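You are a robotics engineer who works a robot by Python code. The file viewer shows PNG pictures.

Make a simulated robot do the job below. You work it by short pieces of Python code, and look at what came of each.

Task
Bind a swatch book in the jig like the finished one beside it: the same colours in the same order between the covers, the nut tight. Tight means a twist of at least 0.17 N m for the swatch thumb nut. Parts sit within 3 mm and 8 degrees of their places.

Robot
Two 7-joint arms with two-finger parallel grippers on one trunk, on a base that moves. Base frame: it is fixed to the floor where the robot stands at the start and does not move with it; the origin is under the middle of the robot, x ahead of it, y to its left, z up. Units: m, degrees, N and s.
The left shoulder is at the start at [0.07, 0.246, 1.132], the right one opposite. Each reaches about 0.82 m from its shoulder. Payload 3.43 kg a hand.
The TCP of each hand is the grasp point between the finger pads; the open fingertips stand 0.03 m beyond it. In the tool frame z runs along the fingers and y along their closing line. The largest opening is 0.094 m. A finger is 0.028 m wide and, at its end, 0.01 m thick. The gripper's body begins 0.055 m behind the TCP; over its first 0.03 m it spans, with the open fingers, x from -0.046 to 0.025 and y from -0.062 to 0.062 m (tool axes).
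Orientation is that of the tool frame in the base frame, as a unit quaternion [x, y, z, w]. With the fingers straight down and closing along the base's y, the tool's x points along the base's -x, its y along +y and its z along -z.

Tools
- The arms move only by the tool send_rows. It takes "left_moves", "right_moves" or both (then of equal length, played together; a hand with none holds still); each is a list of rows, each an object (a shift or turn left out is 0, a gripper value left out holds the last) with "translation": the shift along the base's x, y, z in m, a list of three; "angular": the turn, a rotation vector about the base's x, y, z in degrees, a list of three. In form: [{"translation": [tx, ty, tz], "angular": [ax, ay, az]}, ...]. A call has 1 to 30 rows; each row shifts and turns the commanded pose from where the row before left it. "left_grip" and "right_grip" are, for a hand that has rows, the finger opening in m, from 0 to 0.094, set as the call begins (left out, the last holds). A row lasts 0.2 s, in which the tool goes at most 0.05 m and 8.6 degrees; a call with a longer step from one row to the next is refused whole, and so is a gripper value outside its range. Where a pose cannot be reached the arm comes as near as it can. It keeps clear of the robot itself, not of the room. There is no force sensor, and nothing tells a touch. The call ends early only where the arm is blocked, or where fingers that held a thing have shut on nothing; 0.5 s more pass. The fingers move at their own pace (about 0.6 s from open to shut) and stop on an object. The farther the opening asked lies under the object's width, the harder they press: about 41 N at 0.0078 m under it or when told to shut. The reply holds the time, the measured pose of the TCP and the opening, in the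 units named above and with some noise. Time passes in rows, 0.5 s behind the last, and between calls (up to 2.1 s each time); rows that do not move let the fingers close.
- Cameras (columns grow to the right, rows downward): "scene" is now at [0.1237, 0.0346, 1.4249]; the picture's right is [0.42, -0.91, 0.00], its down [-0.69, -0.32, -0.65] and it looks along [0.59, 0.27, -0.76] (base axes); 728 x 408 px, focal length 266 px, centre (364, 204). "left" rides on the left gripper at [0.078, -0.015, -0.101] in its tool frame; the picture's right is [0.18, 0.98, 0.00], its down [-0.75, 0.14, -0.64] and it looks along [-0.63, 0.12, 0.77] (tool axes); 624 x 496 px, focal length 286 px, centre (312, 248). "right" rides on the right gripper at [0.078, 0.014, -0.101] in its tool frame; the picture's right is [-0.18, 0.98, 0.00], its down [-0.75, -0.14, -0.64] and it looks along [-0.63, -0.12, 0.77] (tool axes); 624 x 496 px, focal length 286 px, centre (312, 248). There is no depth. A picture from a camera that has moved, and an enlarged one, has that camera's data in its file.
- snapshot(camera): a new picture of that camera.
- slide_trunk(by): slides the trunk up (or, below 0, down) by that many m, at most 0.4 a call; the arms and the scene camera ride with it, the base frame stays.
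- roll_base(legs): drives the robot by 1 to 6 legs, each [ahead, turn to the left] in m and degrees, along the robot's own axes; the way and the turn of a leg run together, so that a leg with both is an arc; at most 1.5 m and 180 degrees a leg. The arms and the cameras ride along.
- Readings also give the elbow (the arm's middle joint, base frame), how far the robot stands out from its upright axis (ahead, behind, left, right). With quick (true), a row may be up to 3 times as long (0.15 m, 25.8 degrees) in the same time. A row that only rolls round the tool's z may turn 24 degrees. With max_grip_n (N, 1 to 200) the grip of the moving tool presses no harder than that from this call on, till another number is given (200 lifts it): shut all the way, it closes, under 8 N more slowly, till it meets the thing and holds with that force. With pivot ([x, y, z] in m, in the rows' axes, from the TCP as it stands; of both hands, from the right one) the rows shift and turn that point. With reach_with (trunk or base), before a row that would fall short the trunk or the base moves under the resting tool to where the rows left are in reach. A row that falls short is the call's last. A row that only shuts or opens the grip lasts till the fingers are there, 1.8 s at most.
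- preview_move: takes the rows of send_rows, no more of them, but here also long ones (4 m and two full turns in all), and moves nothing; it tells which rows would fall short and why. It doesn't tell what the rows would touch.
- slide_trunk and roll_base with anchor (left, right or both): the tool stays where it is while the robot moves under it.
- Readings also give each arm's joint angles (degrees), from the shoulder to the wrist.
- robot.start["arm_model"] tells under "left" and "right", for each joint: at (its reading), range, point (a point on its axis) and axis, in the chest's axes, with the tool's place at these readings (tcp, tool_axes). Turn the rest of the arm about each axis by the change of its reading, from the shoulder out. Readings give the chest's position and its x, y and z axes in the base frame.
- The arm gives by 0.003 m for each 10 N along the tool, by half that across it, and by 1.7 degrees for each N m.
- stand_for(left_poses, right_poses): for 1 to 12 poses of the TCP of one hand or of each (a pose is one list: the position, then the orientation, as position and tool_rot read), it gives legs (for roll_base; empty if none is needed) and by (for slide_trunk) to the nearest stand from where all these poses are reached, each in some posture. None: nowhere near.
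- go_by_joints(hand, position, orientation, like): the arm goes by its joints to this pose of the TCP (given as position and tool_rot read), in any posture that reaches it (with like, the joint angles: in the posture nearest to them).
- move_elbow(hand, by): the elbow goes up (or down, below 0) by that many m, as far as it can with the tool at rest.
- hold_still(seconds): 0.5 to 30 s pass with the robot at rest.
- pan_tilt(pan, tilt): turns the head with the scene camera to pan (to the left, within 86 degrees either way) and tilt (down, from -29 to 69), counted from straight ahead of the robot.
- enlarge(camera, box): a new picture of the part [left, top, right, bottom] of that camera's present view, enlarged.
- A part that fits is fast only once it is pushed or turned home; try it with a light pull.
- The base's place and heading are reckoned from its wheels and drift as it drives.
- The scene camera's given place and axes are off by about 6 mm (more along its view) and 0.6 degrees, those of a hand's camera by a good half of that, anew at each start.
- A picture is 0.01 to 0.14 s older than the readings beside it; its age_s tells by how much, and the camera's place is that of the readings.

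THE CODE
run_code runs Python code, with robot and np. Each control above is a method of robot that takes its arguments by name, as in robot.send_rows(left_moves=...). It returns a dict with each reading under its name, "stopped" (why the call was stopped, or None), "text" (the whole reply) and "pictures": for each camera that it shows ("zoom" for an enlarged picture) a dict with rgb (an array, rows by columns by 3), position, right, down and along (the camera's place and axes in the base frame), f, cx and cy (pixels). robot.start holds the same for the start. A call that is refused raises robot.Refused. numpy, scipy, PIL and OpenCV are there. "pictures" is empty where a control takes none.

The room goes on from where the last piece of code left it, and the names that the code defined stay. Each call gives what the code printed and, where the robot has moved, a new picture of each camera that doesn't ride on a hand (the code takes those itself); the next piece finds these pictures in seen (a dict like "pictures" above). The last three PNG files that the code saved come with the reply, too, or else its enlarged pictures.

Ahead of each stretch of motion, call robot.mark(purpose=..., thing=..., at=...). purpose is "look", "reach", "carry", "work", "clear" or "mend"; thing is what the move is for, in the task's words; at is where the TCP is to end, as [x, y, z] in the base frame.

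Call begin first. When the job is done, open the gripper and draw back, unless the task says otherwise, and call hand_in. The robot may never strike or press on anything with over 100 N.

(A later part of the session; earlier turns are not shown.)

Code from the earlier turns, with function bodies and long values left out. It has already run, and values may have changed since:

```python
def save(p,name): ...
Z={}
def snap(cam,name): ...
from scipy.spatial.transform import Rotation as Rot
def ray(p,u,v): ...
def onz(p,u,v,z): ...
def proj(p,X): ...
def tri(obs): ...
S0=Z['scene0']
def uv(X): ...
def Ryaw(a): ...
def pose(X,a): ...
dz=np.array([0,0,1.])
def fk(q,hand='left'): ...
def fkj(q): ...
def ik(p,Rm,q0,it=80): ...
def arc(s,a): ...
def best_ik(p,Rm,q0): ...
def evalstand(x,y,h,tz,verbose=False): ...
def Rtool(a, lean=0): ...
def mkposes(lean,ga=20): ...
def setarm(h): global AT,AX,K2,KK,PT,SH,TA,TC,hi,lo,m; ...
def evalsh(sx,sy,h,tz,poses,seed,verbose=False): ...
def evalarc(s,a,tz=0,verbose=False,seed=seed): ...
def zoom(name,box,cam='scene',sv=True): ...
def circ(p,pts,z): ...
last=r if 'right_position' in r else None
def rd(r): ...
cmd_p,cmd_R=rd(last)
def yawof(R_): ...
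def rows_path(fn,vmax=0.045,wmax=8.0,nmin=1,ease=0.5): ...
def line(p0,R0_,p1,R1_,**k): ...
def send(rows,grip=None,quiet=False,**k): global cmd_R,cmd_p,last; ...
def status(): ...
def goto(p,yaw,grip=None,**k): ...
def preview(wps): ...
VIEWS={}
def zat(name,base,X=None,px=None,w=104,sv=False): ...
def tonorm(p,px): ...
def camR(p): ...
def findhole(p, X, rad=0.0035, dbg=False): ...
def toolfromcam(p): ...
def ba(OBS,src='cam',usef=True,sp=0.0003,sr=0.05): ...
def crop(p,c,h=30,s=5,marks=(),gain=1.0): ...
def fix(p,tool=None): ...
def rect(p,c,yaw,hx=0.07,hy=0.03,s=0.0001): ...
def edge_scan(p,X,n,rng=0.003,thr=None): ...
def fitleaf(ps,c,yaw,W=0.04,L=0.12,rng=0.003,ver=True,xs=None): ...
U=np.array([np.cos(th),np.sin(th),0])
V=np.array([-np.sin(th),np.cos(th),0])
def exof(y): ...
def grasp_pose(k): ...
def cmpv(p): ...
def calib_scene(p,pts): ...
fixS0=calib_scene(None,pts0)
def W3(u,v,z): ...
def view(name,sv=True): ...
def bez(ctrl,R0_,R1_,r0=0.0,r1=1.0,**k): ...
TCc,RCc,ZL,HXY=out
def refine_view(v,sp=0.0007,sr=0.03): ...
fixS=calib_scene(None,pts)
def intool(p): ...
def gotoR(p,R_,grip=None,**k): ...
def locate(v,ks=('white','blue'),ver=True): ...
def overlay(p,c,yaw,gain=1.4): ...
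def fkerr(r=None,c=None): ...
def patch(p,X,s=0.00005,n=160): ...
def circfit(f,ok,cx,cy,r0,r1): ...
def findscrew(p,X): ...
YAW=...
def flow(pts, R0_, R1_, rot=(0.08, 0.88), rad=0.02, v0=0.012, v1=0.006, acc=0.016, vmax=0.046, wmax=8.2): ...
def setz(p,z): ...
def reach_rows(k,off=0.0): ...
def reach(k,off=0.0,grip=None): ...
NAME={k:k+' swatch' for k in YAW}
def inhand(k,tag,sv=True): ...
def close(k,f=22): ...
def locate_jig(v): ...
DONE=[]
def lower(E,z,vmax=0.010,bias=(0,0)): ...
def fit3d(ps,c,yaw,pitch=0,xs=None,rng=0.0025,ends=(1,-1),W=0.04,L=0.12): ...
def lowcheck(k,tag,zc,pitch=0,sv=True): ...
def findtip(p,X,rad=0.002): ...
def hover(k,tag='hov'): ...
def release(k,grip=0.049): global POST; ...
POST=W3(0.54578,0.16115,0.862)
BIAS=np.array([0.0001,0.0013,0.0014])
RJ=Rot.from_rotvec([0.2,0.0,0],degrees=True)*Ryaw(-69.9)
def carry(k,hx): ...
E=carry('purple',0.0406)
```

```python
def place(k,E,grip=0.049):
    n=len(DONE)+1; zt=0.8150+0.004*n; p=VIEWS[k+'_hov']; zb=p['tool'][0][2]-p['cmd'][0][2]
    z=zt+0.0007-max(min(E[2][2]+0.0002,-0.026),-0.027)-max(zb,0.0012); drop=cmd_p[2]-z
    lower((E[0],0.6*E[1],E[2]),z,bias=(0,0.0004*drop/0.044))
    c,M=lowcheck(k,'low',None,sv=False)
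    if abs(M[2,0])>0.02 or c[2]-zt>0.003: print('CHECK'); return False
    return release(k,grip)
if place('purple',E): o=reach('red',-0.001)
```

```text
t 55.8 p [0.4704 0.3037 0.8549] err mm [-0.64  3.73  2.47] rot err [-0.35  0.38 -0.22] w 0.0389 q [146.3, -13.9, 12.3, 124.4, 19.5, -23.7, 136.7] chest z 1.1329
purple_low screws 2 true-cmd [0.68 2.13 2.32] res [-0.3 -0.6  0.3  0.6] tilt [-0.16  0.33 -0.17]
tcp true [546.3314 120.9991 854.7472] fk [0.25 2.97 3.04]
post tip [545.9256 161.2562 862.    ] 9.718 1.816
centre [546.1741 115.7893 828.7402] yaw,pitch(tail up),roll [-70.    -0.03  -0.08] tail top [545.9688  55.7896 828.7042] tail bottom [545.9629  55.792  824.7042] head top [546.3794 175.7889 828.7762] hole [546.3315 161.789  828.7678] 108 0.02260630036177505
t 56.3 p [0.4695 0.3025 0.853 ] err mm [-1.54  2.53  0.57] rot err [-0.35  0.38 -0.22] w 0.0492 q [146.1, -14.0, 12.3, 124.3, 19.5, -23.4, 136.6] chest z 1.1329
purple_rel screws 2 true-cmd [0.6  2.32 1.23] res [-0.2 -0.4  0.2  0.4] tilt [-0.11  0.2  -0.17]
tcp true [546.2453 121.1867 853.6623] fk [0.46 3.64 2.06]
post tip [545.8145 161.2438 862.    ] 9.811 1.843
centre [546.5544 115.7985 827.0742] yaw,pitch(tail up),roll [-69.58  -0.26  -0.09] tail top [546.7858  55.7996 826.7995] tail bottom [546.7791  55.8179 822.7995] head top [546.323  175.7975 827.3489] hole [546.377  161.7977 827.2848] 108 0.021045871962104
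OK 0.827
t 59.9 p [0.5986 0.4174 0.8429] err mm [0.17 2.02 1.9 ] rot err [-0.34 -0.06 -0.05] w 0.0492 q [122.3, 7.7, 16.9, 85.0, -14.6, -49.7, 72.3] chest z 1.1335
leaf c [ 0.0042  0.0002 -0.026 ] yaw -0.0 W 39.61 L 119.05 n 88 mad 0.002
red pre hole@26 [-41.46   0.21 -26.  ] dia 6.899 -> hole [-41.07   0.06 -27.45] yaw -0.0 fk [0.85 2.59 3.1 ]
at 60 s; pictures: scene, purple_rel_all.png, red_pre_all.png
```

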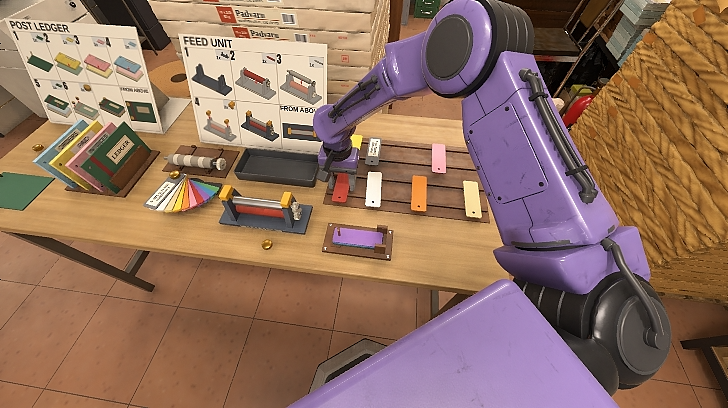

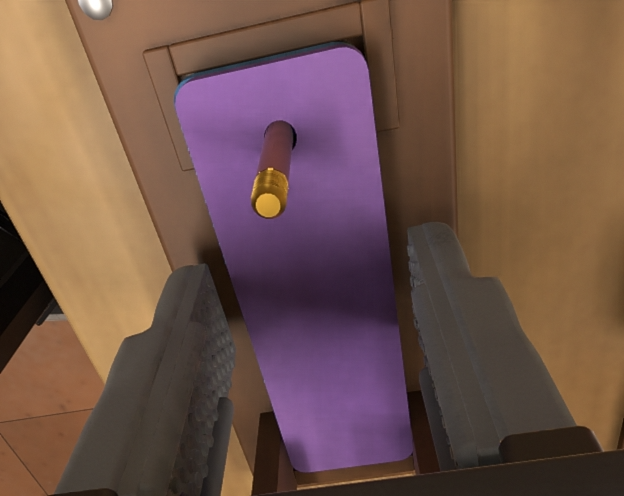

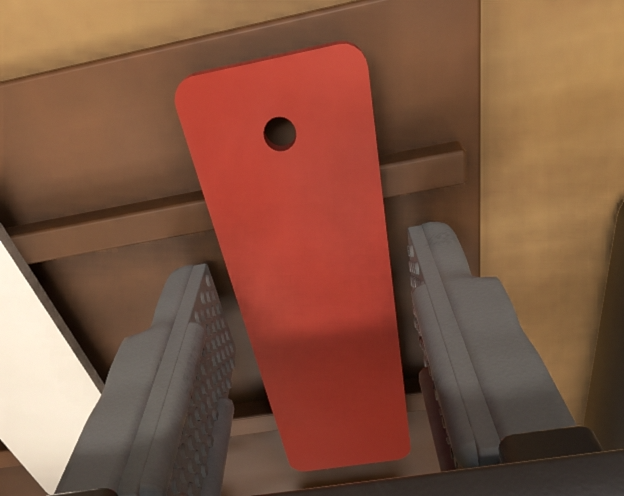

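```python
def rebase(true_p):
    global cmd_p
    cmd_p=np.array(true_p,float)
def rebase_leaf(k,o):
    Xc,y,r_=o; oc=intool(VIEWS[k+'_pre'])['position']; Hh=oc+(Xc-oc)*0.003485/r_
    t=np.r_[HXY[k],ZL]-Rot.from_euler('z',YAW[k]-y,degrees=True).apply(Hh); print('true-cmd at rack',(uv(t-cmd_p)*1000).round(2)); return t,Hh
t,Hh=rebase_leaf('red',o)
rebase(cmd_p+W3(0.0006,0.0016,0.0017))
robot.mark(purpose='reach',thing='red swatch',at=[float(x) for x in cmd_p-0.0014*dz])
send([{'translation':[0,0,-0.0014]}])
BIAS=np.array([-0.0002,0.0007,0.0003])
close('red'); E=carry('red',0.0411)
```

```text
true-cmd at rack [1.12 0.92 1.91]
t 60.4 p [0.5994 0.4178 0.8417] err mm [0.96 0.71 0.4 ] rot err [-0.34 -0.06 -0.05] w 0.0492 q [122.1, 7.7, 16.9, 84.9, -14.6, -49.5, 72.3] chest z 1.1335
t 61.3 p [0.5995 0.4181 0.8413] err mm [1.06 1.01 0.  ] rot err [-0.34 -0.06 -0.05] w 0.0391 q [122.0, 7.6, 16.9, 84.7, -14.6, -49.6, 72.3] chest z 1.1335
t 64.8 p [0.4718 0.3018 0.8966] err mm [ 0.47  1.16 -0.6 ] rot err [ 0.12  0.06 -0.15] w 0.039 q [154.6, -12.2, 13.4, 126.6, 19.2, -30.0, 140.1] chest z 1.1329
leaf c [ 0.005 -0.    -0.026] yaw -0.08 W 40.06 L 120.56 n 88 mad 0.034
red hov hole@26 [-41.22  -0.01 -26.  ] dia 7.0 -> hole [-41.31   0.03 -25.64] yaw -0.08 fk [0.95 1.82 0.59]
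red_hov screws 2 true-cmd [ 0.93  0.6  -0.06] res [ 0.1  0.5 -0.1 -0.5] tilt [ 0.34  0.06 -0.26]
tip seen - stored [ 0.06 -0.13  0.  ] 7.1
post - hole uvz [-1.52 -0.27 -9.74] yaw corr 0.35
at 65 s; pictures: scene, h.png
```

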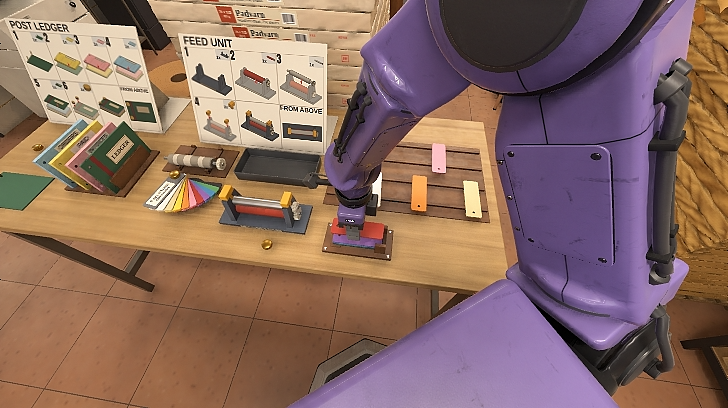

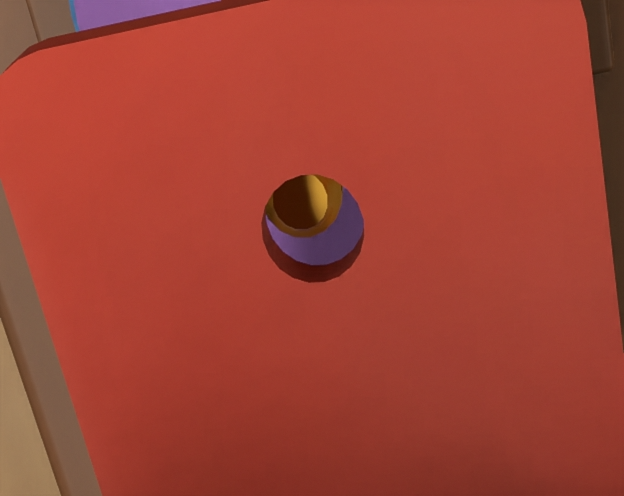

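```python
def place(k,E,grip=0.049):
    n=len(DONE)+1; zt=0.8150+0.004*n; p=VIEWS[k+'_hov']; rebase(p['tool'][0])
    z=zt+0.0004-max(min(E[2][2]+0.0002,-0.026),-0.027)
    lower((E[0],0.6*E[1],E[2]),z,bias=(0,0.0001))
    c,M=lowcheck(k,'low',None,sv=False)
    if abs(M[2,0])>0.02 or c[2]-zt>0.003: print('CHECK'); save(Z[k+'_low_all'],'m.png'); return False
    ok=release(k,grip); rebase(VIEWS[k+'_rel']['tool'][0]); return ok
def fetch(k,off=-0.0005):
    o=reach(k,off); t,Hh=rebase_leaf(k,o)
    if Hh[2]<-0.0271 or Hh[2]>-0.0245 or abs(Hh[1])>0.0025: print('CHECK grasp'); return None
    close(k); return carry(k,-Hh[0])
BIAS=np.array([0.0003,0.0007,0.0003])
if place('red',E): E=fetch('pink')
```

```text
t 66.7 p [0.47   0.3002 0.8576] err mm [-0.76 -0.69  0.2 ] rot err [ 0.12  0.06 -0.36] w 0.039 q [147.1, -13.4, 12.5, 125.3, 18.4, -22.9, 137.2] chest z 1.1329
red_low screws 2 true-cmd [-0.05 -0.67  0.04] res [-0.1 -0.4  0.1  0.4] tilt [ 0.24  0.01 -0.19]
tcp true [545.6604 119.1599 857.4439] fk [0.1  0.17 0.93]
post tip [545.8566 161.0685 862.    ] 9.837 1.823
centre [545.6848 114.5761 831.7478] yaw,pitch(tail up),roll [-70.07  -0.04   0.1 ] tail top [545.4001  54.5768 831.7035] tail bottom [545.4072  54.5797 827.7035] head top [545.9694 174.5754 831.7921] hole [545.903  160.5756 831.7818] 108 0.02381156737112089
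t 67.3 p [0.47   0.3003 0.8575] err mm [-0.76 -0.59  0.1 ] rot err [ 0.12  0.06 -0.36] w 0.0487 q [147.1, -13.5, 12.5, 125.3, 18.4, -22.8, 137.2] chest z 1.1329
red_rel screws 2 true-cmd [ 0.   -0.54 -0.09] res [-0.1 -0.5  0.1  0.4] tilt [ 0.26  0.01 -0.2 ]
tcp true [545.71   119.2926 857.3113] fk [0.2  0.3  0.83]
post tip [545.8566 161.0685 862.    ] 9.852 1.908
centre [545.7389 114.6439 830.8354] yaw,pitch(tail up),roll [-70.01  -0.07  -0.2 ] tail top [545.5139  54.6443 830.7643] tail bottom [545.4996  54.6491 826.7643] head top [545.9639 174.6434 830.9065] hole [545.9114 160.6435 830.8899] 108 0.022997907526543793
OK 0.831
t 71.1 p [0.8242 0.2099 0.8421] err mm [-0.44  1.2   1.1 ] rot err [ 0.09  0.13 -0.01] w 0.0487 q [128.4, 42.8, 1.9, 80.0, -22.8, -55.2, 43.4] chest z 1.1329
leaf c [ 0.0065  0.0007 -0.026 ] yaw 0.06 W 40.28 L 120.47 n 88 mad 0.001
pink pre hole@26 [-39.64   0.62 -26.  ] dia 6.996 -> hole [-39.72   0.65 -25.72] yaw 0.06 fk [-0.07  0.87  1.28]
true-cmd at rack [-0.24 -0.2   0.19]
t 72.2 p [0.8242 0.21   0.8425] err mm [-0.44  1.3   1.5 ] rot err [ 0.09  0.13 -0.01] w 0.039 q [128.4, 42.8, 1.9, 80.0, -22.7, -55.3, 43.4] chest z 1.1329
t 76.0 p [0.4695 0.3022 0.8977] err mm [-0.95  0.54  0.5 ] rot err [-0.16  0.25  0.1 ] w 0.039 q [154.6, -12.2, 13.6, 126.4, 19.3, -30.7, 140.3] chest z 1.1333
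leaf c [ 0.0067 -0.0001 -0.026 ] yaw -0.21 W 40.42 L 120.97 n 88 mad 0.02
pink hov hole@26 [-39.67   0.08 -26.  ] dia 7.022 -> hole [-39.88   0.16 -25.27] yaw -0.21 fk [-0.32  1.35  1.54]
pink_hov screws 2 true-cmd [-0.44  0.35  0.76] res [-0.   0.4 -0.  -0.4] tilt [0.01 0.29 0.01]
tip seen - stored [-0.02 -0.2   0.  ] 4.2
post - hole uvz [  0.56   0.2  -10.77] yaw corr 0.21
at 76 s; pictures: scene, red_rel_all.png, pink_pre_all.png, h.png
```

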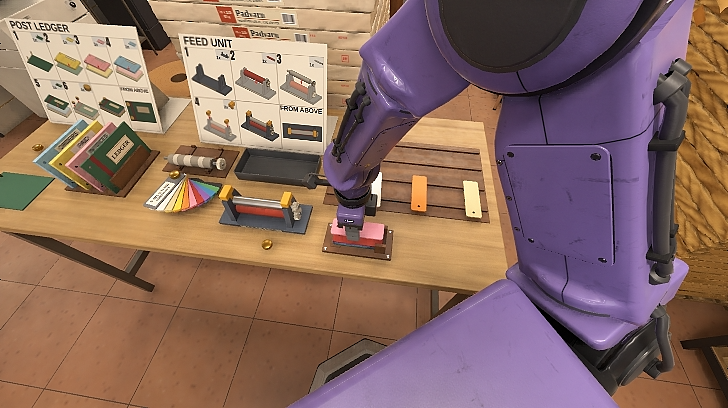

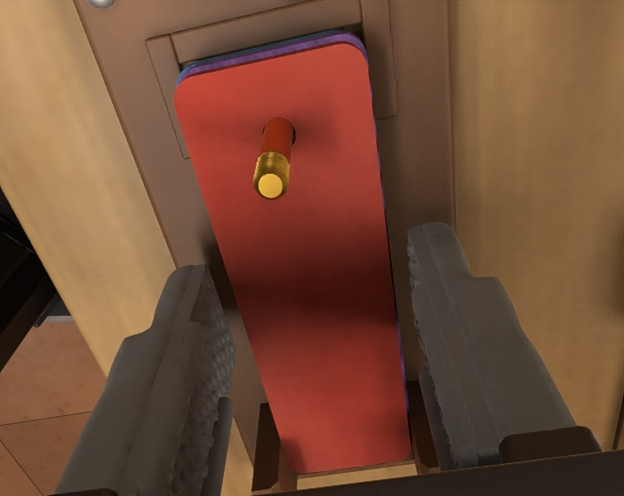

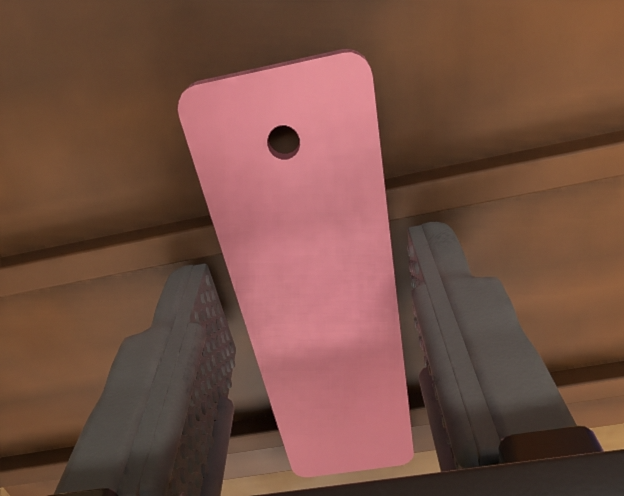

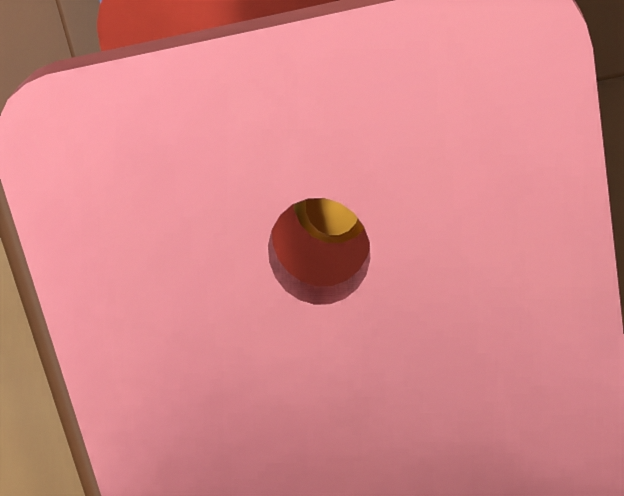

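```python
BIAS=np.array([0.0001,0.0005,0.0005])
if place('pink',E): E=fetch('orange',-0.0002)
```

```text
t 78.2 p [0.4702 0.3033 0.8622] err mm [-0.22  0.96  0.8 ] rot err [-0.07  0.19  0.14] w 0.039 q [147.5, -13.3, 12.6, 124.8, 18.6, -24.4, 137.6] chest z 1.1333
pink_low screws 2 true-cmd [ 0.42 -0.34  0.02] res [ 0.  0.  0. -0.] tilt [-0.02  0.23  0.03]
tcp true [546.2942 120.9621 861.4225] fk [0.25 0.93 0.94]
post tip [545.8097 161.0858 862.    ] 9.804 1.863
centre [546.2054 115.0062 836.5377] yaw,pitch(tail up),roll [-70.04  -0.09  -0.51] tail top [545.9584  55.0068 836.4396] tail bottom [545.9231  55.0135 832.4397] head top [546.4524 175.0057 836.6358] hole [546.3948 161.0058 836.6129] 108 0.02315450336608585
t 78.7 p [0.4703 0.3033 0.862 ] err mm [-0.12  0.96  0.6 ] rot err [-0.16  0.25  0.14] w 0.049 q [147.4, -13.3, 12.6, 124.8, 18.6, -24.4, 137.6] chest z 1.1333
pink_rel screws 2 true-cmd [ 0.56 -0.35 -0.2 ] res [ 0.  0. -0. -0.] tilt [-0.03  0.25  0.03]
tcp true [546.4387 120.9599 861.2039] fk [-0.14  0.65  0.38]
post tip [545.8738 161.1155 862.    ] 9.808 1.932
centre [546.2959 114.7748 835.103 ] yaw,pitch(tail up),roll [-69.99  -0.26  -0.01] tail top [546.0917  54.7758 834.8256] tail bottom [546.0912  54.7943 830.8256] head top [546.5001 174.7738 835.3804] hole [546.4524 160.774  835.3157] 108 0.020469906096127338
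OK 0.835
t 82.4 p [0.6739 0.2135 0.8404] err mm [ 1.21 -0.04 -0.6 ] rot err [-0.04  0.23  0.08] w 0.049 q [141.9, 30.8, -4.8, 113.4, -34.7, -35.2, 59.8] chest z 1.1333
leaf c [ 0.0064  0.0001 -0.026 ] yaw -0.02 W 40.45 L 121.13 n 88 mad 0.002
orange pre hole@26 [-40.01   0.17 -26.  ] dia 7.031 -> hole [-40.26   0.26 -25.11] yaw -0.02 fk [0.12 1.48 0.65]
true-cmd at rack [ 0.31 -0.07 -0.42]
t 83.3 p [0.6726 0.2143 0.8425] err mm [-0.09  0.76  1.5 ] rot err [-0.15  0.21  0.08] w 0.0389 q [142.1, 30.8, -4.9, 113.5, -34.7, -35.2, 59.8] chest z 1.1332
t 86.9 p [0.4697 0.3003 0.897 ] err mm [-1.08 -1.11  0.  ] rot err [0.18 0.15 0.1 ] w 0.0389 q [155.1, -12.2, 13.9, 127.0, 19.2, -30.1, 140.3] chest z 1.1314
leaf c [ 0.0065 -0.     -0.026 ] yaw -0.15 W 40.21 L 120.52 n 88 mad 0.005
orange hov hole@26 [-39.65   0.08 -26.  ] dia 6.98 -> hole [-39.64   0.08 -26.01] yaw -0.15 fk [-2.87  0.37  0.62]
orange_hov screws 2 true-cmd [-1.7   0.31  0.93] res [-0.3 -0.6  0.2  0.6] tilt [ 0.36 -0.08  0.  ]
tip seen - stored [-0.07 -0.77  0.  ] 3.8
post - hole uvz [  1.48   0.71 -10.14] yaw corr 0.15
at 87 s; pictures: scene, pink_rel_all.png, orange_pre_all.png, h.png
```

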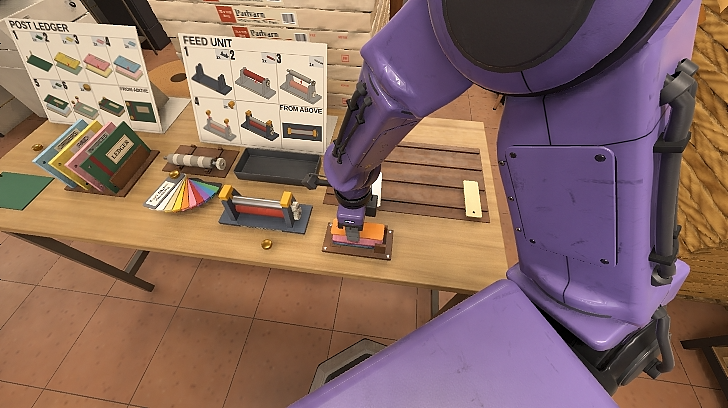

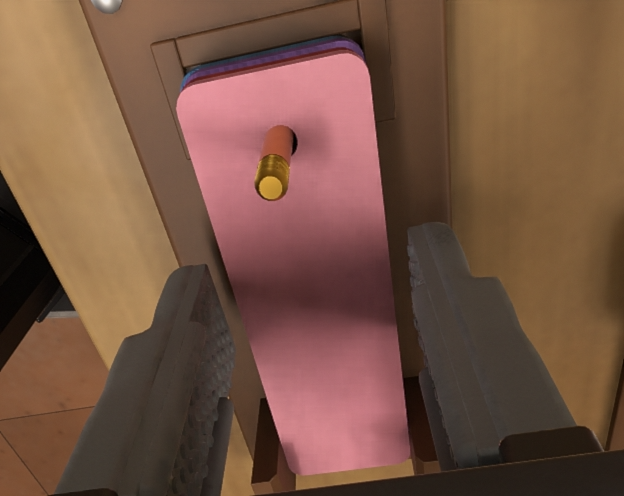

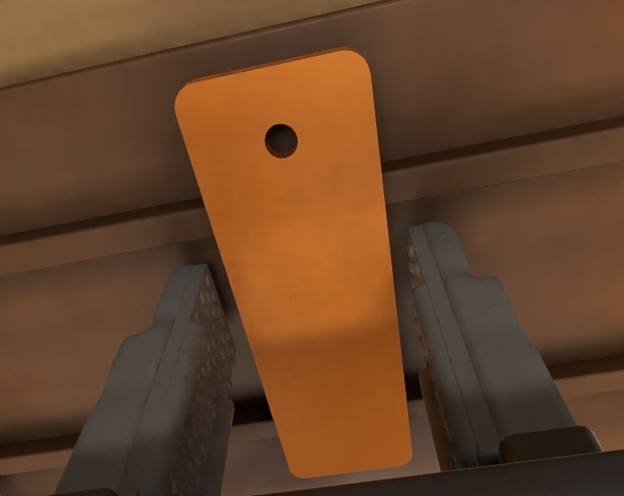

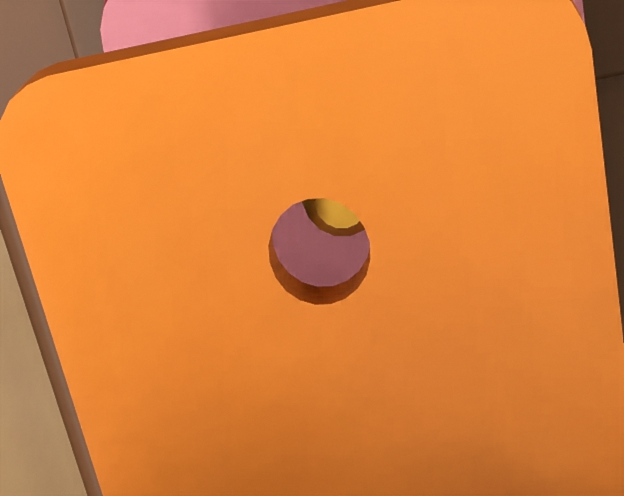

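```python
def nudge(k,E,d=0.003):
    p=VIEWS[k+'_hov']; rebase(p['tool'][0]); e=E[0]
    send([{'translation':[float(e[0]),float(e[1]),-d]}]); return hover(k)
print(last['chest position'],last['chest axes'],last['robot x, y, heading'])
E=nudge('orange',E); print(last['chest position'],last['chest axes'],last['robot x, y, heading'])
```

```text
[0.1269, 0.0656, 1.1314] [[0.5662, 0.8243, -0.0002], [-0.8243, 0.5662, 0.0001], [0.0002, 0.0001, 1.0]] [0.1302, 0.0686, 55.6]
t 87.5 p [0.4702 0.3026 0.895 ] err mm [-0.02  0.3   0.07] rot err [-0.04  0.03  0.1 ] w 0.0389 q [154.2, -12.3, 13.6, 126.5, 19.1, -29.7, 140.0] chest z 1.1313
leaf c [ 0.0065 -0.     -0.026 ] yaw -0.2 W 40.17 L 120.51 n 88 mad 0.011
orange hov hole@26 [-39.66   0.1  -26.  ] dia 6.997 -> hole [-39.75   0.13 -25.69] yaw -0.2 fk [-0.63  0.17 -0.98]
orange_hov screws 2 true-cmd [ 0.55 -0.16 -0.36] res [ 0.2  0.7 -0.2 -0.7] tilt [ 0.27  0.08 -0.01]
tip seen - stored [ 0.04 -0.18  0.  ] 7.4
post - hole uvz [-0.53  0.08 -7.07] yaw corr 0.21
[0.1269, 0.0658, 1.1313] [[0.5662, 0.8243, -0.0004], [-0.8243, 0.5662, 0.0], [0.0002, 0.0003, 1.0]] [0.1301, 0.0686, 55.6]
at 88 s; pictures: scene, h.png
```

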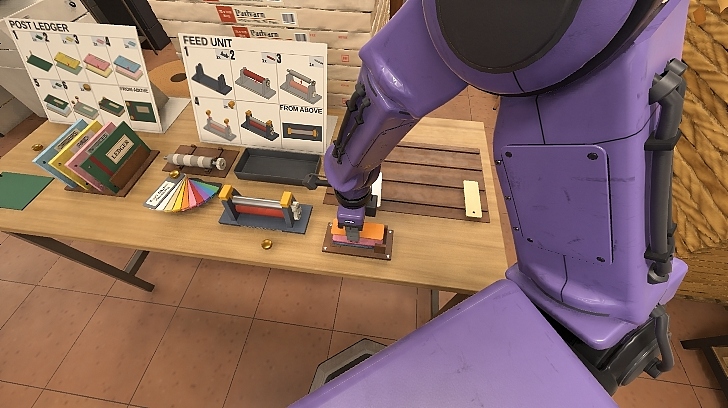

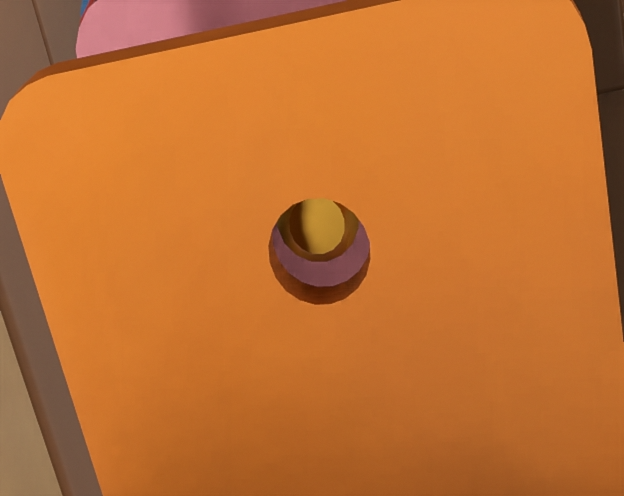

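```python
ok=place('orange',E)
S1=fixS(Z['s1']); 
print('card bottom right',uv(onz(S1,326.5,152,0.803)),'card bottom left',uv(onz(S1,201,141,0.803)))
X=tri([(S1,326.5,44),(fixS0(S0),302,66)]); print('card top right',uv(X[0]),X[1])
print('from r1',uv(onz(fix(Z['r1']),221,178,0.803)))
print('tray',uv(onz(S1,321,158,0.83)),uv(onz(S1,314,184,0.83)))
```

```text
t 89.3 p [0.4712 0.3038 0.8666] err mm [0.88 1.45 1.2 ] rot err [-0.04  0.03 -0.02] w 0.0389 q [148.7, -13.3, 12.9, 125.4, 18.5, -24.6, 138.0] chest z 1.1314
orange_low screws 2 true-cmd [-0.11  0.11  0.46] res [-0.1 -0.3  0.1  0.3] tilt [ 0.3  -0.16  0.06]
tcp true [545.6839 121.4569 865.8576] fk [-0.83 -0.04  0.03]
post tip [545.6751 161.082  862.    ] 9.736 1.846
centre [545.8234 115.4127 840.4422] yaw,pitch(tail up),roll [-70.    -0.31   0.06] tail top [545.6177  55.4139 840.1164] tail bottom [545.6217  55.4356 836.1165] head top [546.0291 175.4115 840.7679] hole [545.9811 161.4117 840.6919] 108 0.026161089435542545
t 89.8 p [0.4712 0.3039 0.8665] err mm [0.88 1.55 1.1 ] rot err [-0.04  0.03  0.14] w 0.0493 q [148.7, -13.3, 12.9, 125.3, 18.5, -24.6, 138.0] chest z 1.1314
orange_rel screws 2 true-cmd [-0.01  0.23  0.22] res [-0.1 -0.3  0.1  0.3] tilt [ 0.32 -0.18  0.07]
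tcp true [545.7841 121.5828 865.6184] fk [-0.34  0.55  0.29]
post tip [545.7393 161.1117 862.    ] 9.786 1.879
centre [545.842  115.4149 839.0393] yaw,pitch(tail up),roll [-69.99  -0.24  -0.1 ] tail top [545.6473  55.4158 838.7882] tail bottom [545.6404  55.4325 834.7883] head top [546.0367 175.4141 839.2904] hole [545.9913 161.4143 839.2318] 108 0.02306133492518958
OK 0.839
card bottom right [0.8404 0.2612 0.803 ] card bottom left [0.8333 0.6795 0.803 ]
card top right [0.9774 0.2586 1.0641] [0.0013, 0.0013]
from r1 [0.8337 0.2544 0.803 ]
tray [0.788  0.2631 0.83  ] [0.6894 0.2601 0.83  ]
at 90 s; pictures: scene, orange_rel_all.png
```

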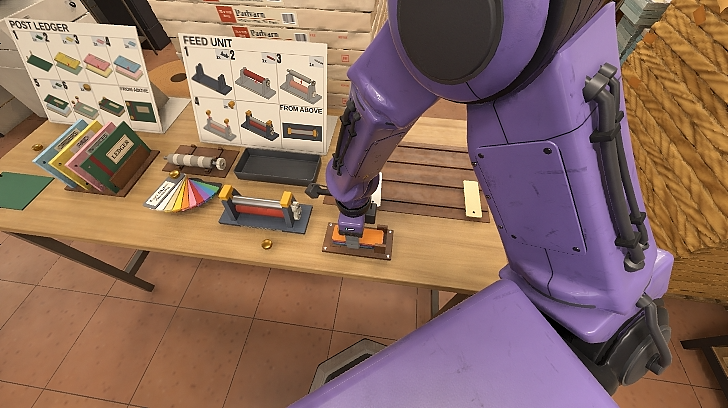

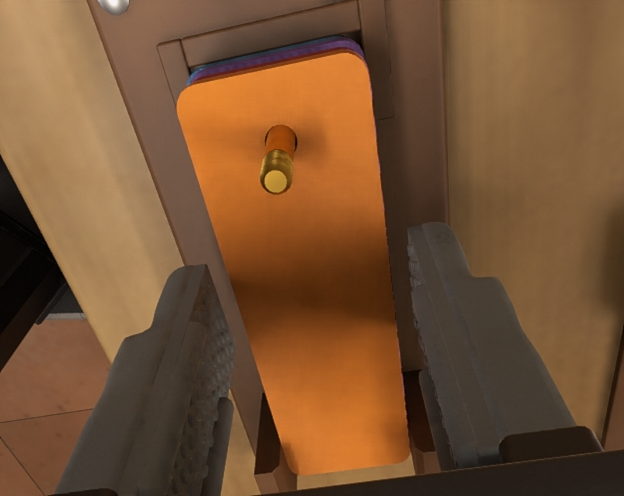

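```python
def reach(k,off=0.0,grip=None,z=0.8412):
    g,y=grasp_pose(k); g=setz(g+off*V,z); ztop=max(0.905,cmd_p[2]+0.033); up=ztop-cmd_p[2]; Ltot=up+np.linalg.norm((g-cmd_p)[:2])+0.056-0.025
    rows=flow([cmd_p,setz(cmd_p,ztop),setz(g,0.897),g],cmd_R,Ryaw(y),rad=[(0.02,0.04),(0.05,0.026)],rot=(up/Ltot,1-0.045/Ltot),v1=0.001,v0=0.006)
    t=robot.preview_move(right_moves=rows)['text']; assert 'every row' in t,t
    robot.mark(purpose='reach',thing=NAME[k],at=[float(x) for x in g]); send(rows,grip)
    return inhand(k,'pre')
E=fetch('yellow',-0.0003)
```

```text
t 93.5 p [0.7387 0.461  0.8408] err mm [ 0.15  1.54 -0.4 ] rot err [-0.11 -0.02  0.1 ] w 0.0493 q [99.1, 9.9, 18.7, 36.6, -0.9, -76.4, 61.3] chest z 1.1316
leaf c [ 0.0056  0.0006 -0.026 ] yaw 0.06 W 40.48 L 121.02 n 88 mad 0.003
yellow pre hole@26 [-40.69   0.5  -26.  ] dia 7.036 -> hole [-40.96   0.6  -25.02] yaw 0.06 fk [ 0.44  0.65 -0.17]
true-cmd at rack [ 0.99 -0.38 -0.71]
t 94.2 p [0.7388 0.4612 0.8405] err mm [ 0.25  1.74 -0.7 ] rot err [-0.13  0.09  0.1 ] w 0.0394 q [98.9, 9.9, 18.8, 36.3, -0.8, -76.6, 61.3] chest z 1.1316
t 97.9 p [0.4715 0.3003 0.8968] err mm [ 0.53 -0.43 -0.2 ] rot err [-0.    0.28 -0.15] w 0.0389 q [154.5, -11.4, 13.4, 126.7, 18.3, -30.2, 140.8] chest z 1.1317
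leaf c [ 0.0057 -0.0001 -0.026 ] yaw 0.02 W 40.56 L 121.44 n 88 mad 0.007
yellow hov hole@26 [-40.84  -0.13 -26.  ] dia 7.054 -> hole [-41.19   0.01 -24.7 ] yaw 0.02 fk [-0.05 -0.17 -0.01]
yellow_hov screws 2 true-cmd [ 0.87 -0.32  0.28] res [-0.2 -0.5  0.2  0.5] tilt [ 0.29  0.34 -0.28]
tip seen - stored [ 0.09 -0.19  0.  ] 4.4
post - hole uvz [ -1.     0.55 -10.55] yaw corr 0.26
at 98 s; pictures: scene, yellow_pre_all.png, h.png
```

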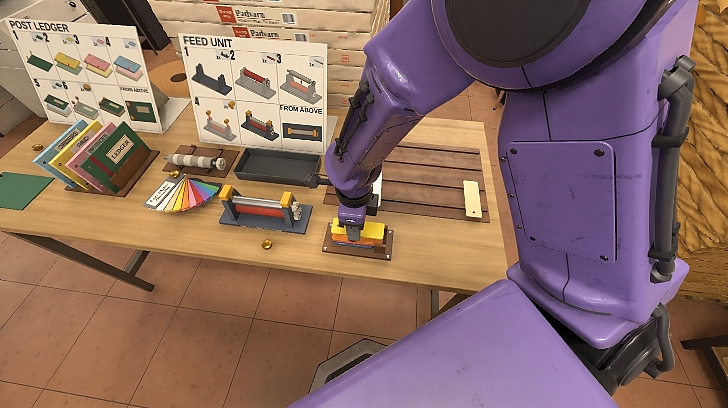

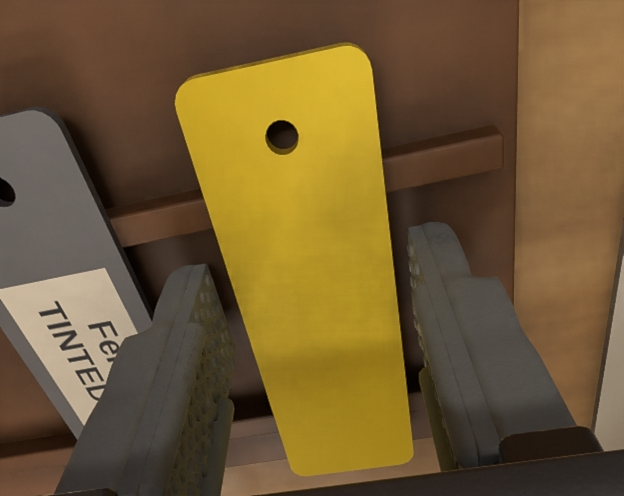

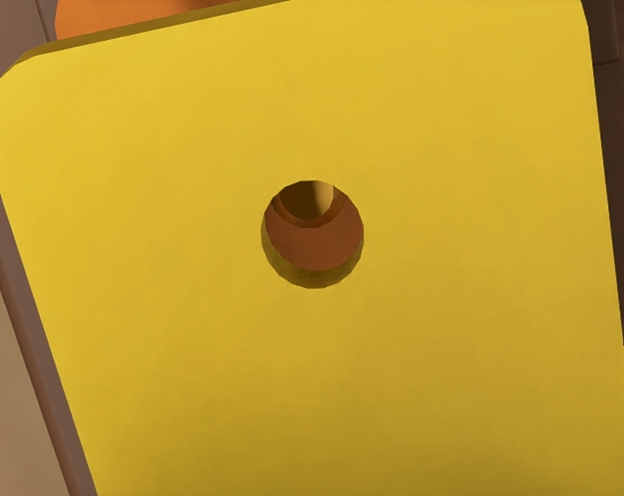

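```python
def fetch(k,off=-0.0003,z=0.8415):
    o=reach(k,off,z=z); t,Hh=rebase_leaf(k,o)
    if Hh[2]<-0.0271 or Hh[2]>-0.0245 or abs(Hh[1])>0.0025: print('CHECK grasp'); return None
    close(k); return carry(k,-Hh[0])
if place('yellow',(E[0]*0.9,E[1],E[2])): E=fetch('tan')
```

```text
t 99.6 p [0.4714 0.3008 0.8689] err mm [ 0.45 -0.22 -0.5 ] rot err [-0.03  0.44 -0.31] w 0.0389 q [149.1, -12.5, 12.9, 125.6, 17.8, -25.3, 138.9] chest z 1.1317
yellow_low screws 2 true-cmd [-0.04 -0.02 -0.4 ] res [-0.  -0.2  0.   0.2] tilt [ 0.31  0.31 -0.26]
tcp true [545.8867 119.8673 868.9968] fk [-1.24  0.03 -0.77]
post tip [545.79   160.9599 862.    ] 9.823 1.982
centre [545.8144 115.36   844.6328] yaw,pitch(tail up),roll [-70.13  -0.52  -0.27] tail top [545.469   55.3634 844.0863] tail bottom [545.4501  55.4    840.0865] head top [546.1598 175.3565 845.1792] hole [546.0792 161.3573 845.0517] 108 0.02347971888331038
t 100.2 p [0.4715 0.3009 0.8687] err mm [ 0.55 -0.12 -0.7 ] rot err [-0.    0.28 -0.31] w 0.049 q [149.1, -12.5, 12.9, 125.6, 17.8, -25.2, 138.9] chest z 1.1317
yellow_rel screws 2 true-cmd [ 0.02  0.07 -0.64] res [ 0.  -0.1 -0.   0.1] tilt [ 0.31  0.29 -0.26]
tcp true [545.951  119.9601 868.7576] fk [-0.96  0.21 -0.77]
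post tip [545.8072 161.0068 862.    ] 9.748 1.871
centre [545.9265 115.317  842.6925] yaw,pitch(tail up),roll [-69.93  -0.35  -0.14] tail top [545.7866  55.3183 842.3309] tail bottom [545.7767  55.3424 838.331 ] head top [546.0664 175.3158 843.0541] hole [546.0337 161.3161 842.9698] 108 0.020687410788287203
OK 0.843
t 103.9 p [0.7234 0.0778 0.8419] err mm [ 0.91 -0.44  0.4 ] rot err [-0.25  0.07 -0.05] w 0.049 q [155.4, 37.8, -30.3, 117.0, -30.2, -30.6, 33.3] chest z 1.1331
leaf c [ 0.0062  0.001  -0.026 ] yaw 0.07 W 40.16 L 120.26 n 88 mad 0.003
tan pre hole@26 [-39.85   0.98 -26.  ] dia 6.973 -> hole [-39.82   0.97 -26.12] yaw 0.07 fk [-0.96  0.02  0.91]
true-cmd at rack [-0.13 -0.73  0.09]
t 104.8 p [0.7228 0.0779 0.8418] err mm [ 0.31 -0.34  0.3 ] rot err [-0.25  0.07 -0.05] w 0.0392 q [155.6, 37.7, -30.4, 117.1, -30.2, -30.6, 33.3] chest z 1.1331
t 108.8 p [0.4719 0.302  0.898 ] err mm [1.3  0.25 1.  ] rot err [ 0.09  0.22 -0.31] w 0.0391 q [154.9, -13.1, 13.1, 126.6, 21.9, -30.5, 138.2] chest z 1.1331
leaf c [ 0.0073 -0.     -0.026 ] yaw 0.05 W 40.34 L 120.81 n 88 mad 0.003
tan hov hole@26 [-39.    -0.09 -26.  ] dia 7.021 -> hole [-39.21  -0.01 -25.27] yaw 0.05 fk [-0.61 -0.27  1.57]
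tan_hov screws 2 true-cmd [ 0.58 -0.34  0.76] res [-0.4 -1.1  0.4  1. ] tilt [ 0.3   0.16 -0.34]
tip seen - stored [ 0.37 -0.72  0.  ] 3.4
post - hole uvz [ -0.83   1.35 -10.71] yaw corr 0.28
at 109 s; pictures: scene, yellow_rel_all.png, tan_pre_all.png, h.png
```

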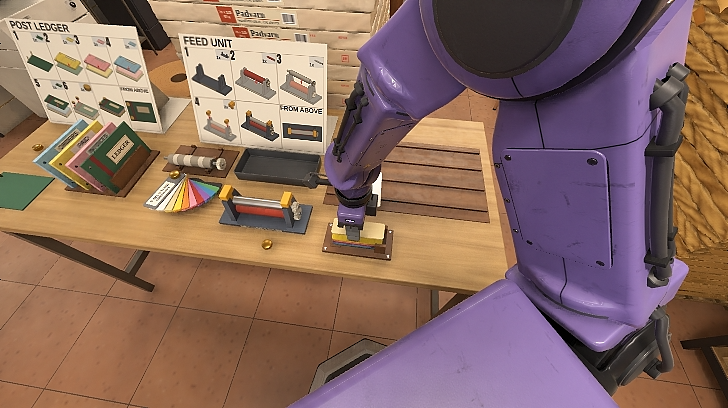

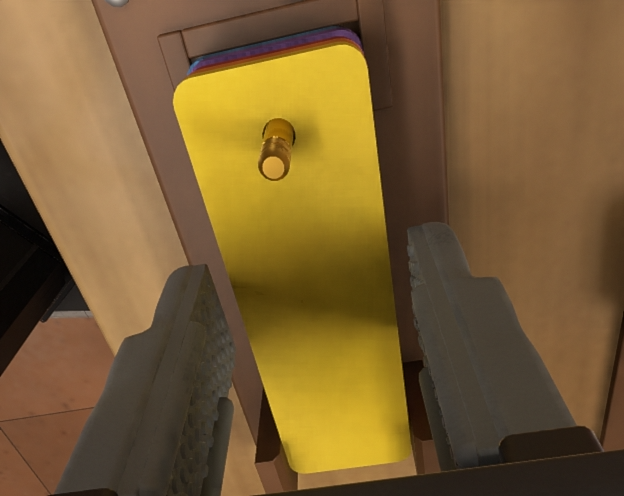

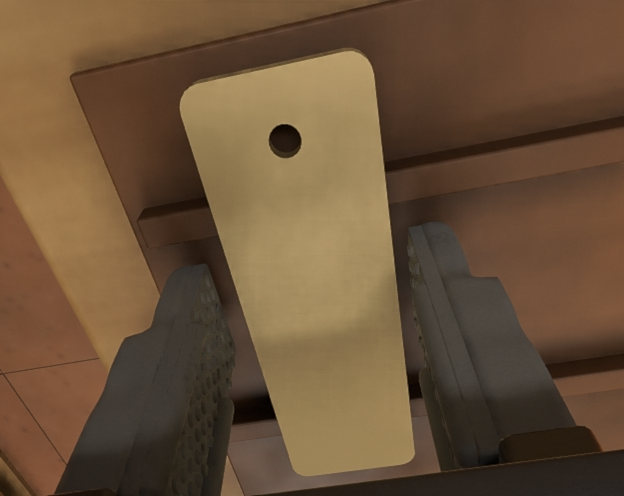

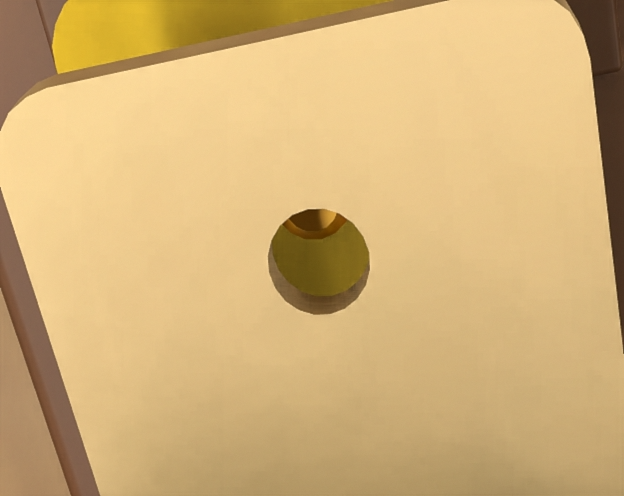

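```python
d=uv(onz(fix(Z['tan_hov_h']),311,203,0.862)-POST); print(d*1000); assert np.linalg.norm(d)<0.0006
RJ=Rot.from_rotvec([0.0,-0.15,0],degrees=True)*Ryaw(-69.75); BIAS=np.array([0.0003,0.0001,0.0005])
if place('tan',(E[0]*0.9,E[1],E[2])): E=fetch('white')
```

```text
[ 0.0335 -0.092   0.    ]
t 110.6 p [0.4691 0.3026 0.8734] err mm [-1.12 -0.05  0.  ] rot err [0.09 0.22 0.09] w 0.0391 q [150.1, -13.9, 12.8, 125.7, 21.4, -26.1, 136.1] chest z 1.1331
tan_low screws 2 true-cmd [-0.43 -0.66 -0.59] res [ 0.1 -0.  -0.1  0. ] tilt [0.27 0.2  0.14]
tcp true [545.3709 121.0136 872.8099] fk [-2.06 -0.67 -0.12]
post tip [545.6209 160.8623 862.    ] 9.751 2.007
centre [545.4045 114.4982 847.8409] yaw,pitch(tail up),roll [-69.69  -0.49  -0.14] tail top [545.5179  54.5005 847.3297] tail bottom [545.5082  54.5346 843.3298] head top [545.2911 174.4959 848.3521] hole [545.3176 160.4965 848.2328] 108 0.025234442849284
t 111.2 p [0.469  0.3028 0.8734] err mm [-1.22  0.15  0.  ] rot err [0.09 0.22 0.09] w 0.0493 q [150.1, -13.9, 12.8, 125.6, 21.4, -26.1, 136.2] chest z 1.1331
tan_rel screws 2 true-cmd [-0.38 -0.39 -0.67] res [ 0.  -0.1 -0.   0.1] tilt [0.27 0.17 0.13]
tcp true [545.423  121.2768 872.7335] fk [-1.64  0.06  0.2 ]
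post tip [545.6381 160.9092 862.    ] 9.776 2.008
centre [545.5035 114.6903 846.7683] yaw,pitch(tail up),roll [-69.56  -0.39  -0.12] tail top [545.7568  54.6923 846.3562] tail bottom [545.7485  54.7197 842.3563] head top [545.2502 174.6884 847.1804] hole [545.3093 160.6888 847.0842] 108 0.024609609230747537
OK 0.847
t 115.0 p [0.6264 0.331  0.842 ] err mm [-0.39  0.44  0.5 ] rot err [-0.11 -0.02 -0.08] w 0.0493 q [131.0, 16.5, 9.4, 101.1, -22.2, -40.5, 63.7] chest z 1.1326
leaf c [ 0.0057  0.0007 -0.026 ] yaw 0.06 W 40.18 L 120.29 n 88 mad 0.009
white pre hole@26 [-40.37   0.6  -26.  ] dia 6.959 -> hole [-40.26   0.56 -26.38] yaw 0.06 fk [-0.34 -0.02  1.38]
true-cmd at rack [ 0.35 -0.3   0.35]
t 115.8 p [0.6264 0.331  0.8417] err mm [-0.39  0.44  0.2 ] rot err [-0.11 -0.02 -0.08] w 0.039 q [130.9, 16.5, 9.4, 101.1, -22.2, -40.5, 63.7] chest z 1.1326
t 119.4 p [0.4714 0.3027 0.8969] err mm [ 1.02  1.16 -0.1 ] rot err [-0.03  0.31  0.11] w 0.039 q [154.9, -13.3, 13.3, 126.4, 21.7, -31.0, 138.4] chest z 1.1329
leaf c [ 0.0059 -0.     -0.026 ] yaw -0.0 W 40.25 L 120.56 n 88 mad 0.008
white hov hole@26 [-40.31  -0.02 -26.  ] dia 6.986 -> hole [-40.34  -0.01 -25.88] yaw -0.0 fk [-0.94  0.56  1.42]
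white_hov screws 2 true-cmd [0.11 0.34 0.73] res [-0.1 -0.   0.1  0. ] tilt [-0.13  0.16  0.16]
tip seen - stored [-0.03 -0.09  0.  ] 4.8
post - hole uvz [ 0.26 -0.24 -9.81] yaw corr -0.16
at 119 s; pictures: scene, tan_rel_all.png, white_pre_all.png, h.png
```

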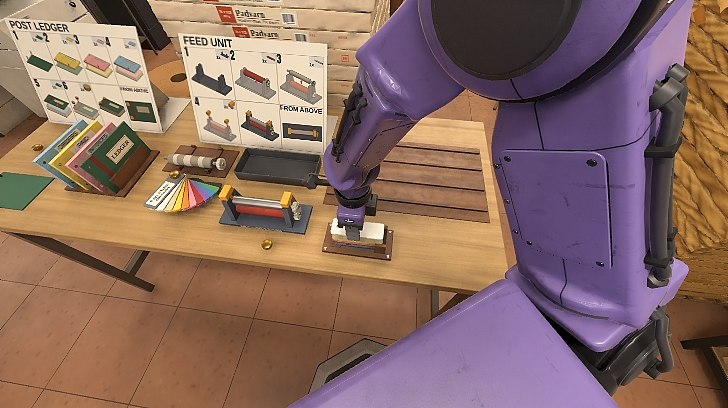

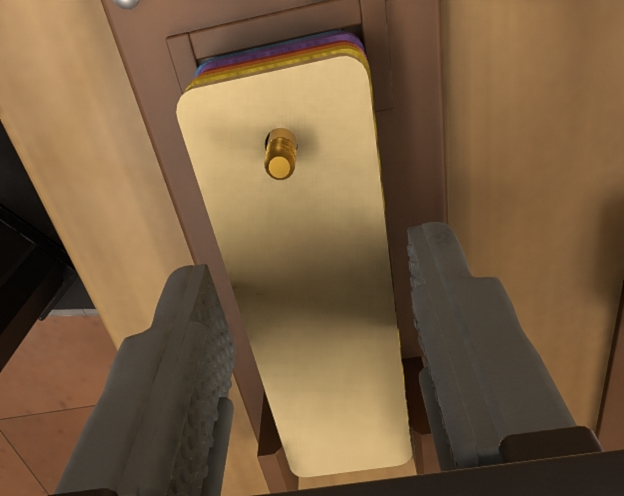

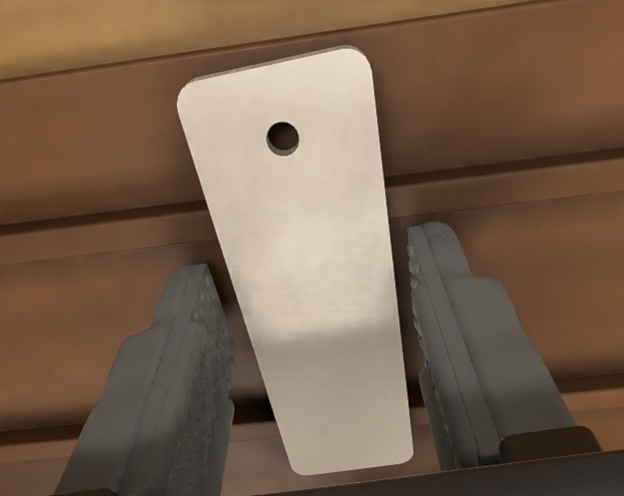

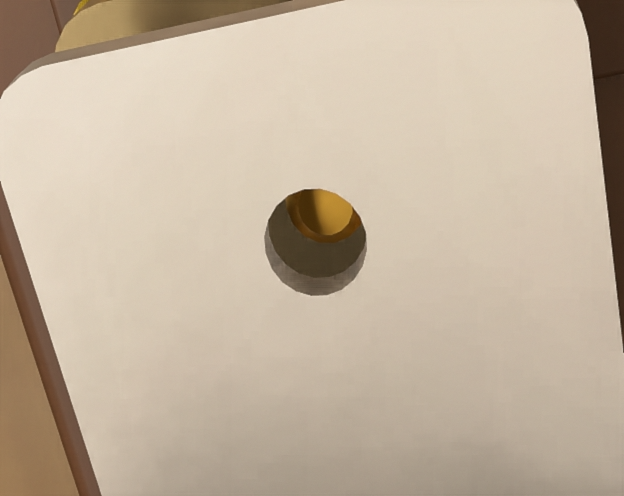

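```python
if place('white',E): E=fetch('grey')
```

```text
t 121.0 p [0.4698 0.3023 0.877 ] err mm [-0.79  0.47 -0.4 ] rot err [-0.03  0.31  0.21] w 0.039 q [150.9, -13.9, 12.8, 125.6, 21.3, -27.3, 136.8] chest z 1.1329
white_low screws 2 true-cmd [-0.29  0.16 -0.68] res [ 0.1  0.1 -0.1 -0.1] tilt [-0.08  0.15  0.18]
tcp true [545.574  120.9381 876.7234] fk [-0.96  0.39  0.42]
post tip [545.6381 160.9092 862.    ] 9.663 1.992
centre [545.5493 115.4626 851.4605] yaw,pitch(tail up),roll [-69.69  -0.1   -0.24] tail top [545.6665  55.4628 851.357 ] tail bottom [545.6494  55.4697 847.3571] head top [545.4321 175.4624 851.5639] hole [545.4594 161.4625 851.5398] 108 0.024542786122318944
t 121.6 p [0.4698 0.3024 0.8769] err mm [-0.79  0.57 -0.5 ] rot err [-0.03  0.31 -0.2 ] w 0.0492 q [150.8, -14.0, 12.8, 125.6, 21.6, -27.3, 137.1] chest z 1.1329
white_rel screws 2 true-cmd [-0.11  0.37 -0.77] res [-0.1 -0.7  0.1  0.7] tilt [-0.13  0.18 -0.29]
tcp true [545.7602 121.1418 876.6268] fk [-1.67  0.33 -0.25]
post tip [545.7023 160.9388 862.    ] 9.744 1.992
centre [545.6685 115.5965 850.6888] yaw,pitch(tail up),roll [-69.7   -0.28  -0.22] tail top [545.7691  55.5974 850.3927] tail bottom [545.7538  55.6171 846.3928] head top [545.5678 175.5957 850.985 ] hole [545.5913 161.5959 850.9159] 108 0.023016843807593945
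OK 0.851
t 125.3 p [0.76   0.3983 0.8418] err mm [ 1.49 -0.27  0.3 ] rot err [-0.21 -0.15 -0.05] w 0.0492 q [110.0, 18.3, 14.6, 57.5, -7.0, -65.0, 55.4] chest z 1.1329
leaf c [ 0.0068  0.0012 -0.026 ] yaw 0.01 W 39.72 L 118.93 n 88 mad 0.004
grey pre hole@26 [-38.76   1.19 -26.  ] dia 6.915 -> hole [-38.43   1.08 -27.16] yaw 0.01 fk [-2.35 -0.53  0.88]
true-cmd at rack [-1.52 -0.81  1.13]
t 126.2 p [0.7603 0.3984 0.8415] err mm [ 1.79 -0.17  0.  ] rot err [-0.21 -0.15 -0.05] w 0.0391 q [109.9, 18.3, 14.6, 57.3, -7.0, -65.0, 55.4] chest z 1.1329
t 129.9 p [0.4686 0.3035 0.8977] err mm [-1.15  0.26  0.7 ] rot err [ 0.19  0.02 -0.14] w 0.0386 q [154.8, -13.4, 13.6, 126.5, 21.3, -30.4, 139.1] chest z 1.1332
leaf c [ 0.0067  0.0001 -0.026 ] yaw -0.04 W 39.81 L 119.13 n 88 mad 0.032
grey hov hole@26 [-38.92   0.13 -26.  ] dia 6.945 -> hole [-38.74   0.07 -26.63] yaw -0.04 fk [-2.04 -0.33  0.57]
grey_hov screws 2 true-cmd [-0.76 -0.32  0.18] res [ 0.1  0.7 -0.2 -0.7] tilt [ 0.19 -0.09 -0.22]
tip seen - stored [-0.12 -0.17  0.  ] 5.8
post - hole uvz [ 0.63  0.09 -8.66] yaw corr 0.25
at 130 s; pictures: scene, white_rel_all.png, grey_pre_all.png, h.png
```

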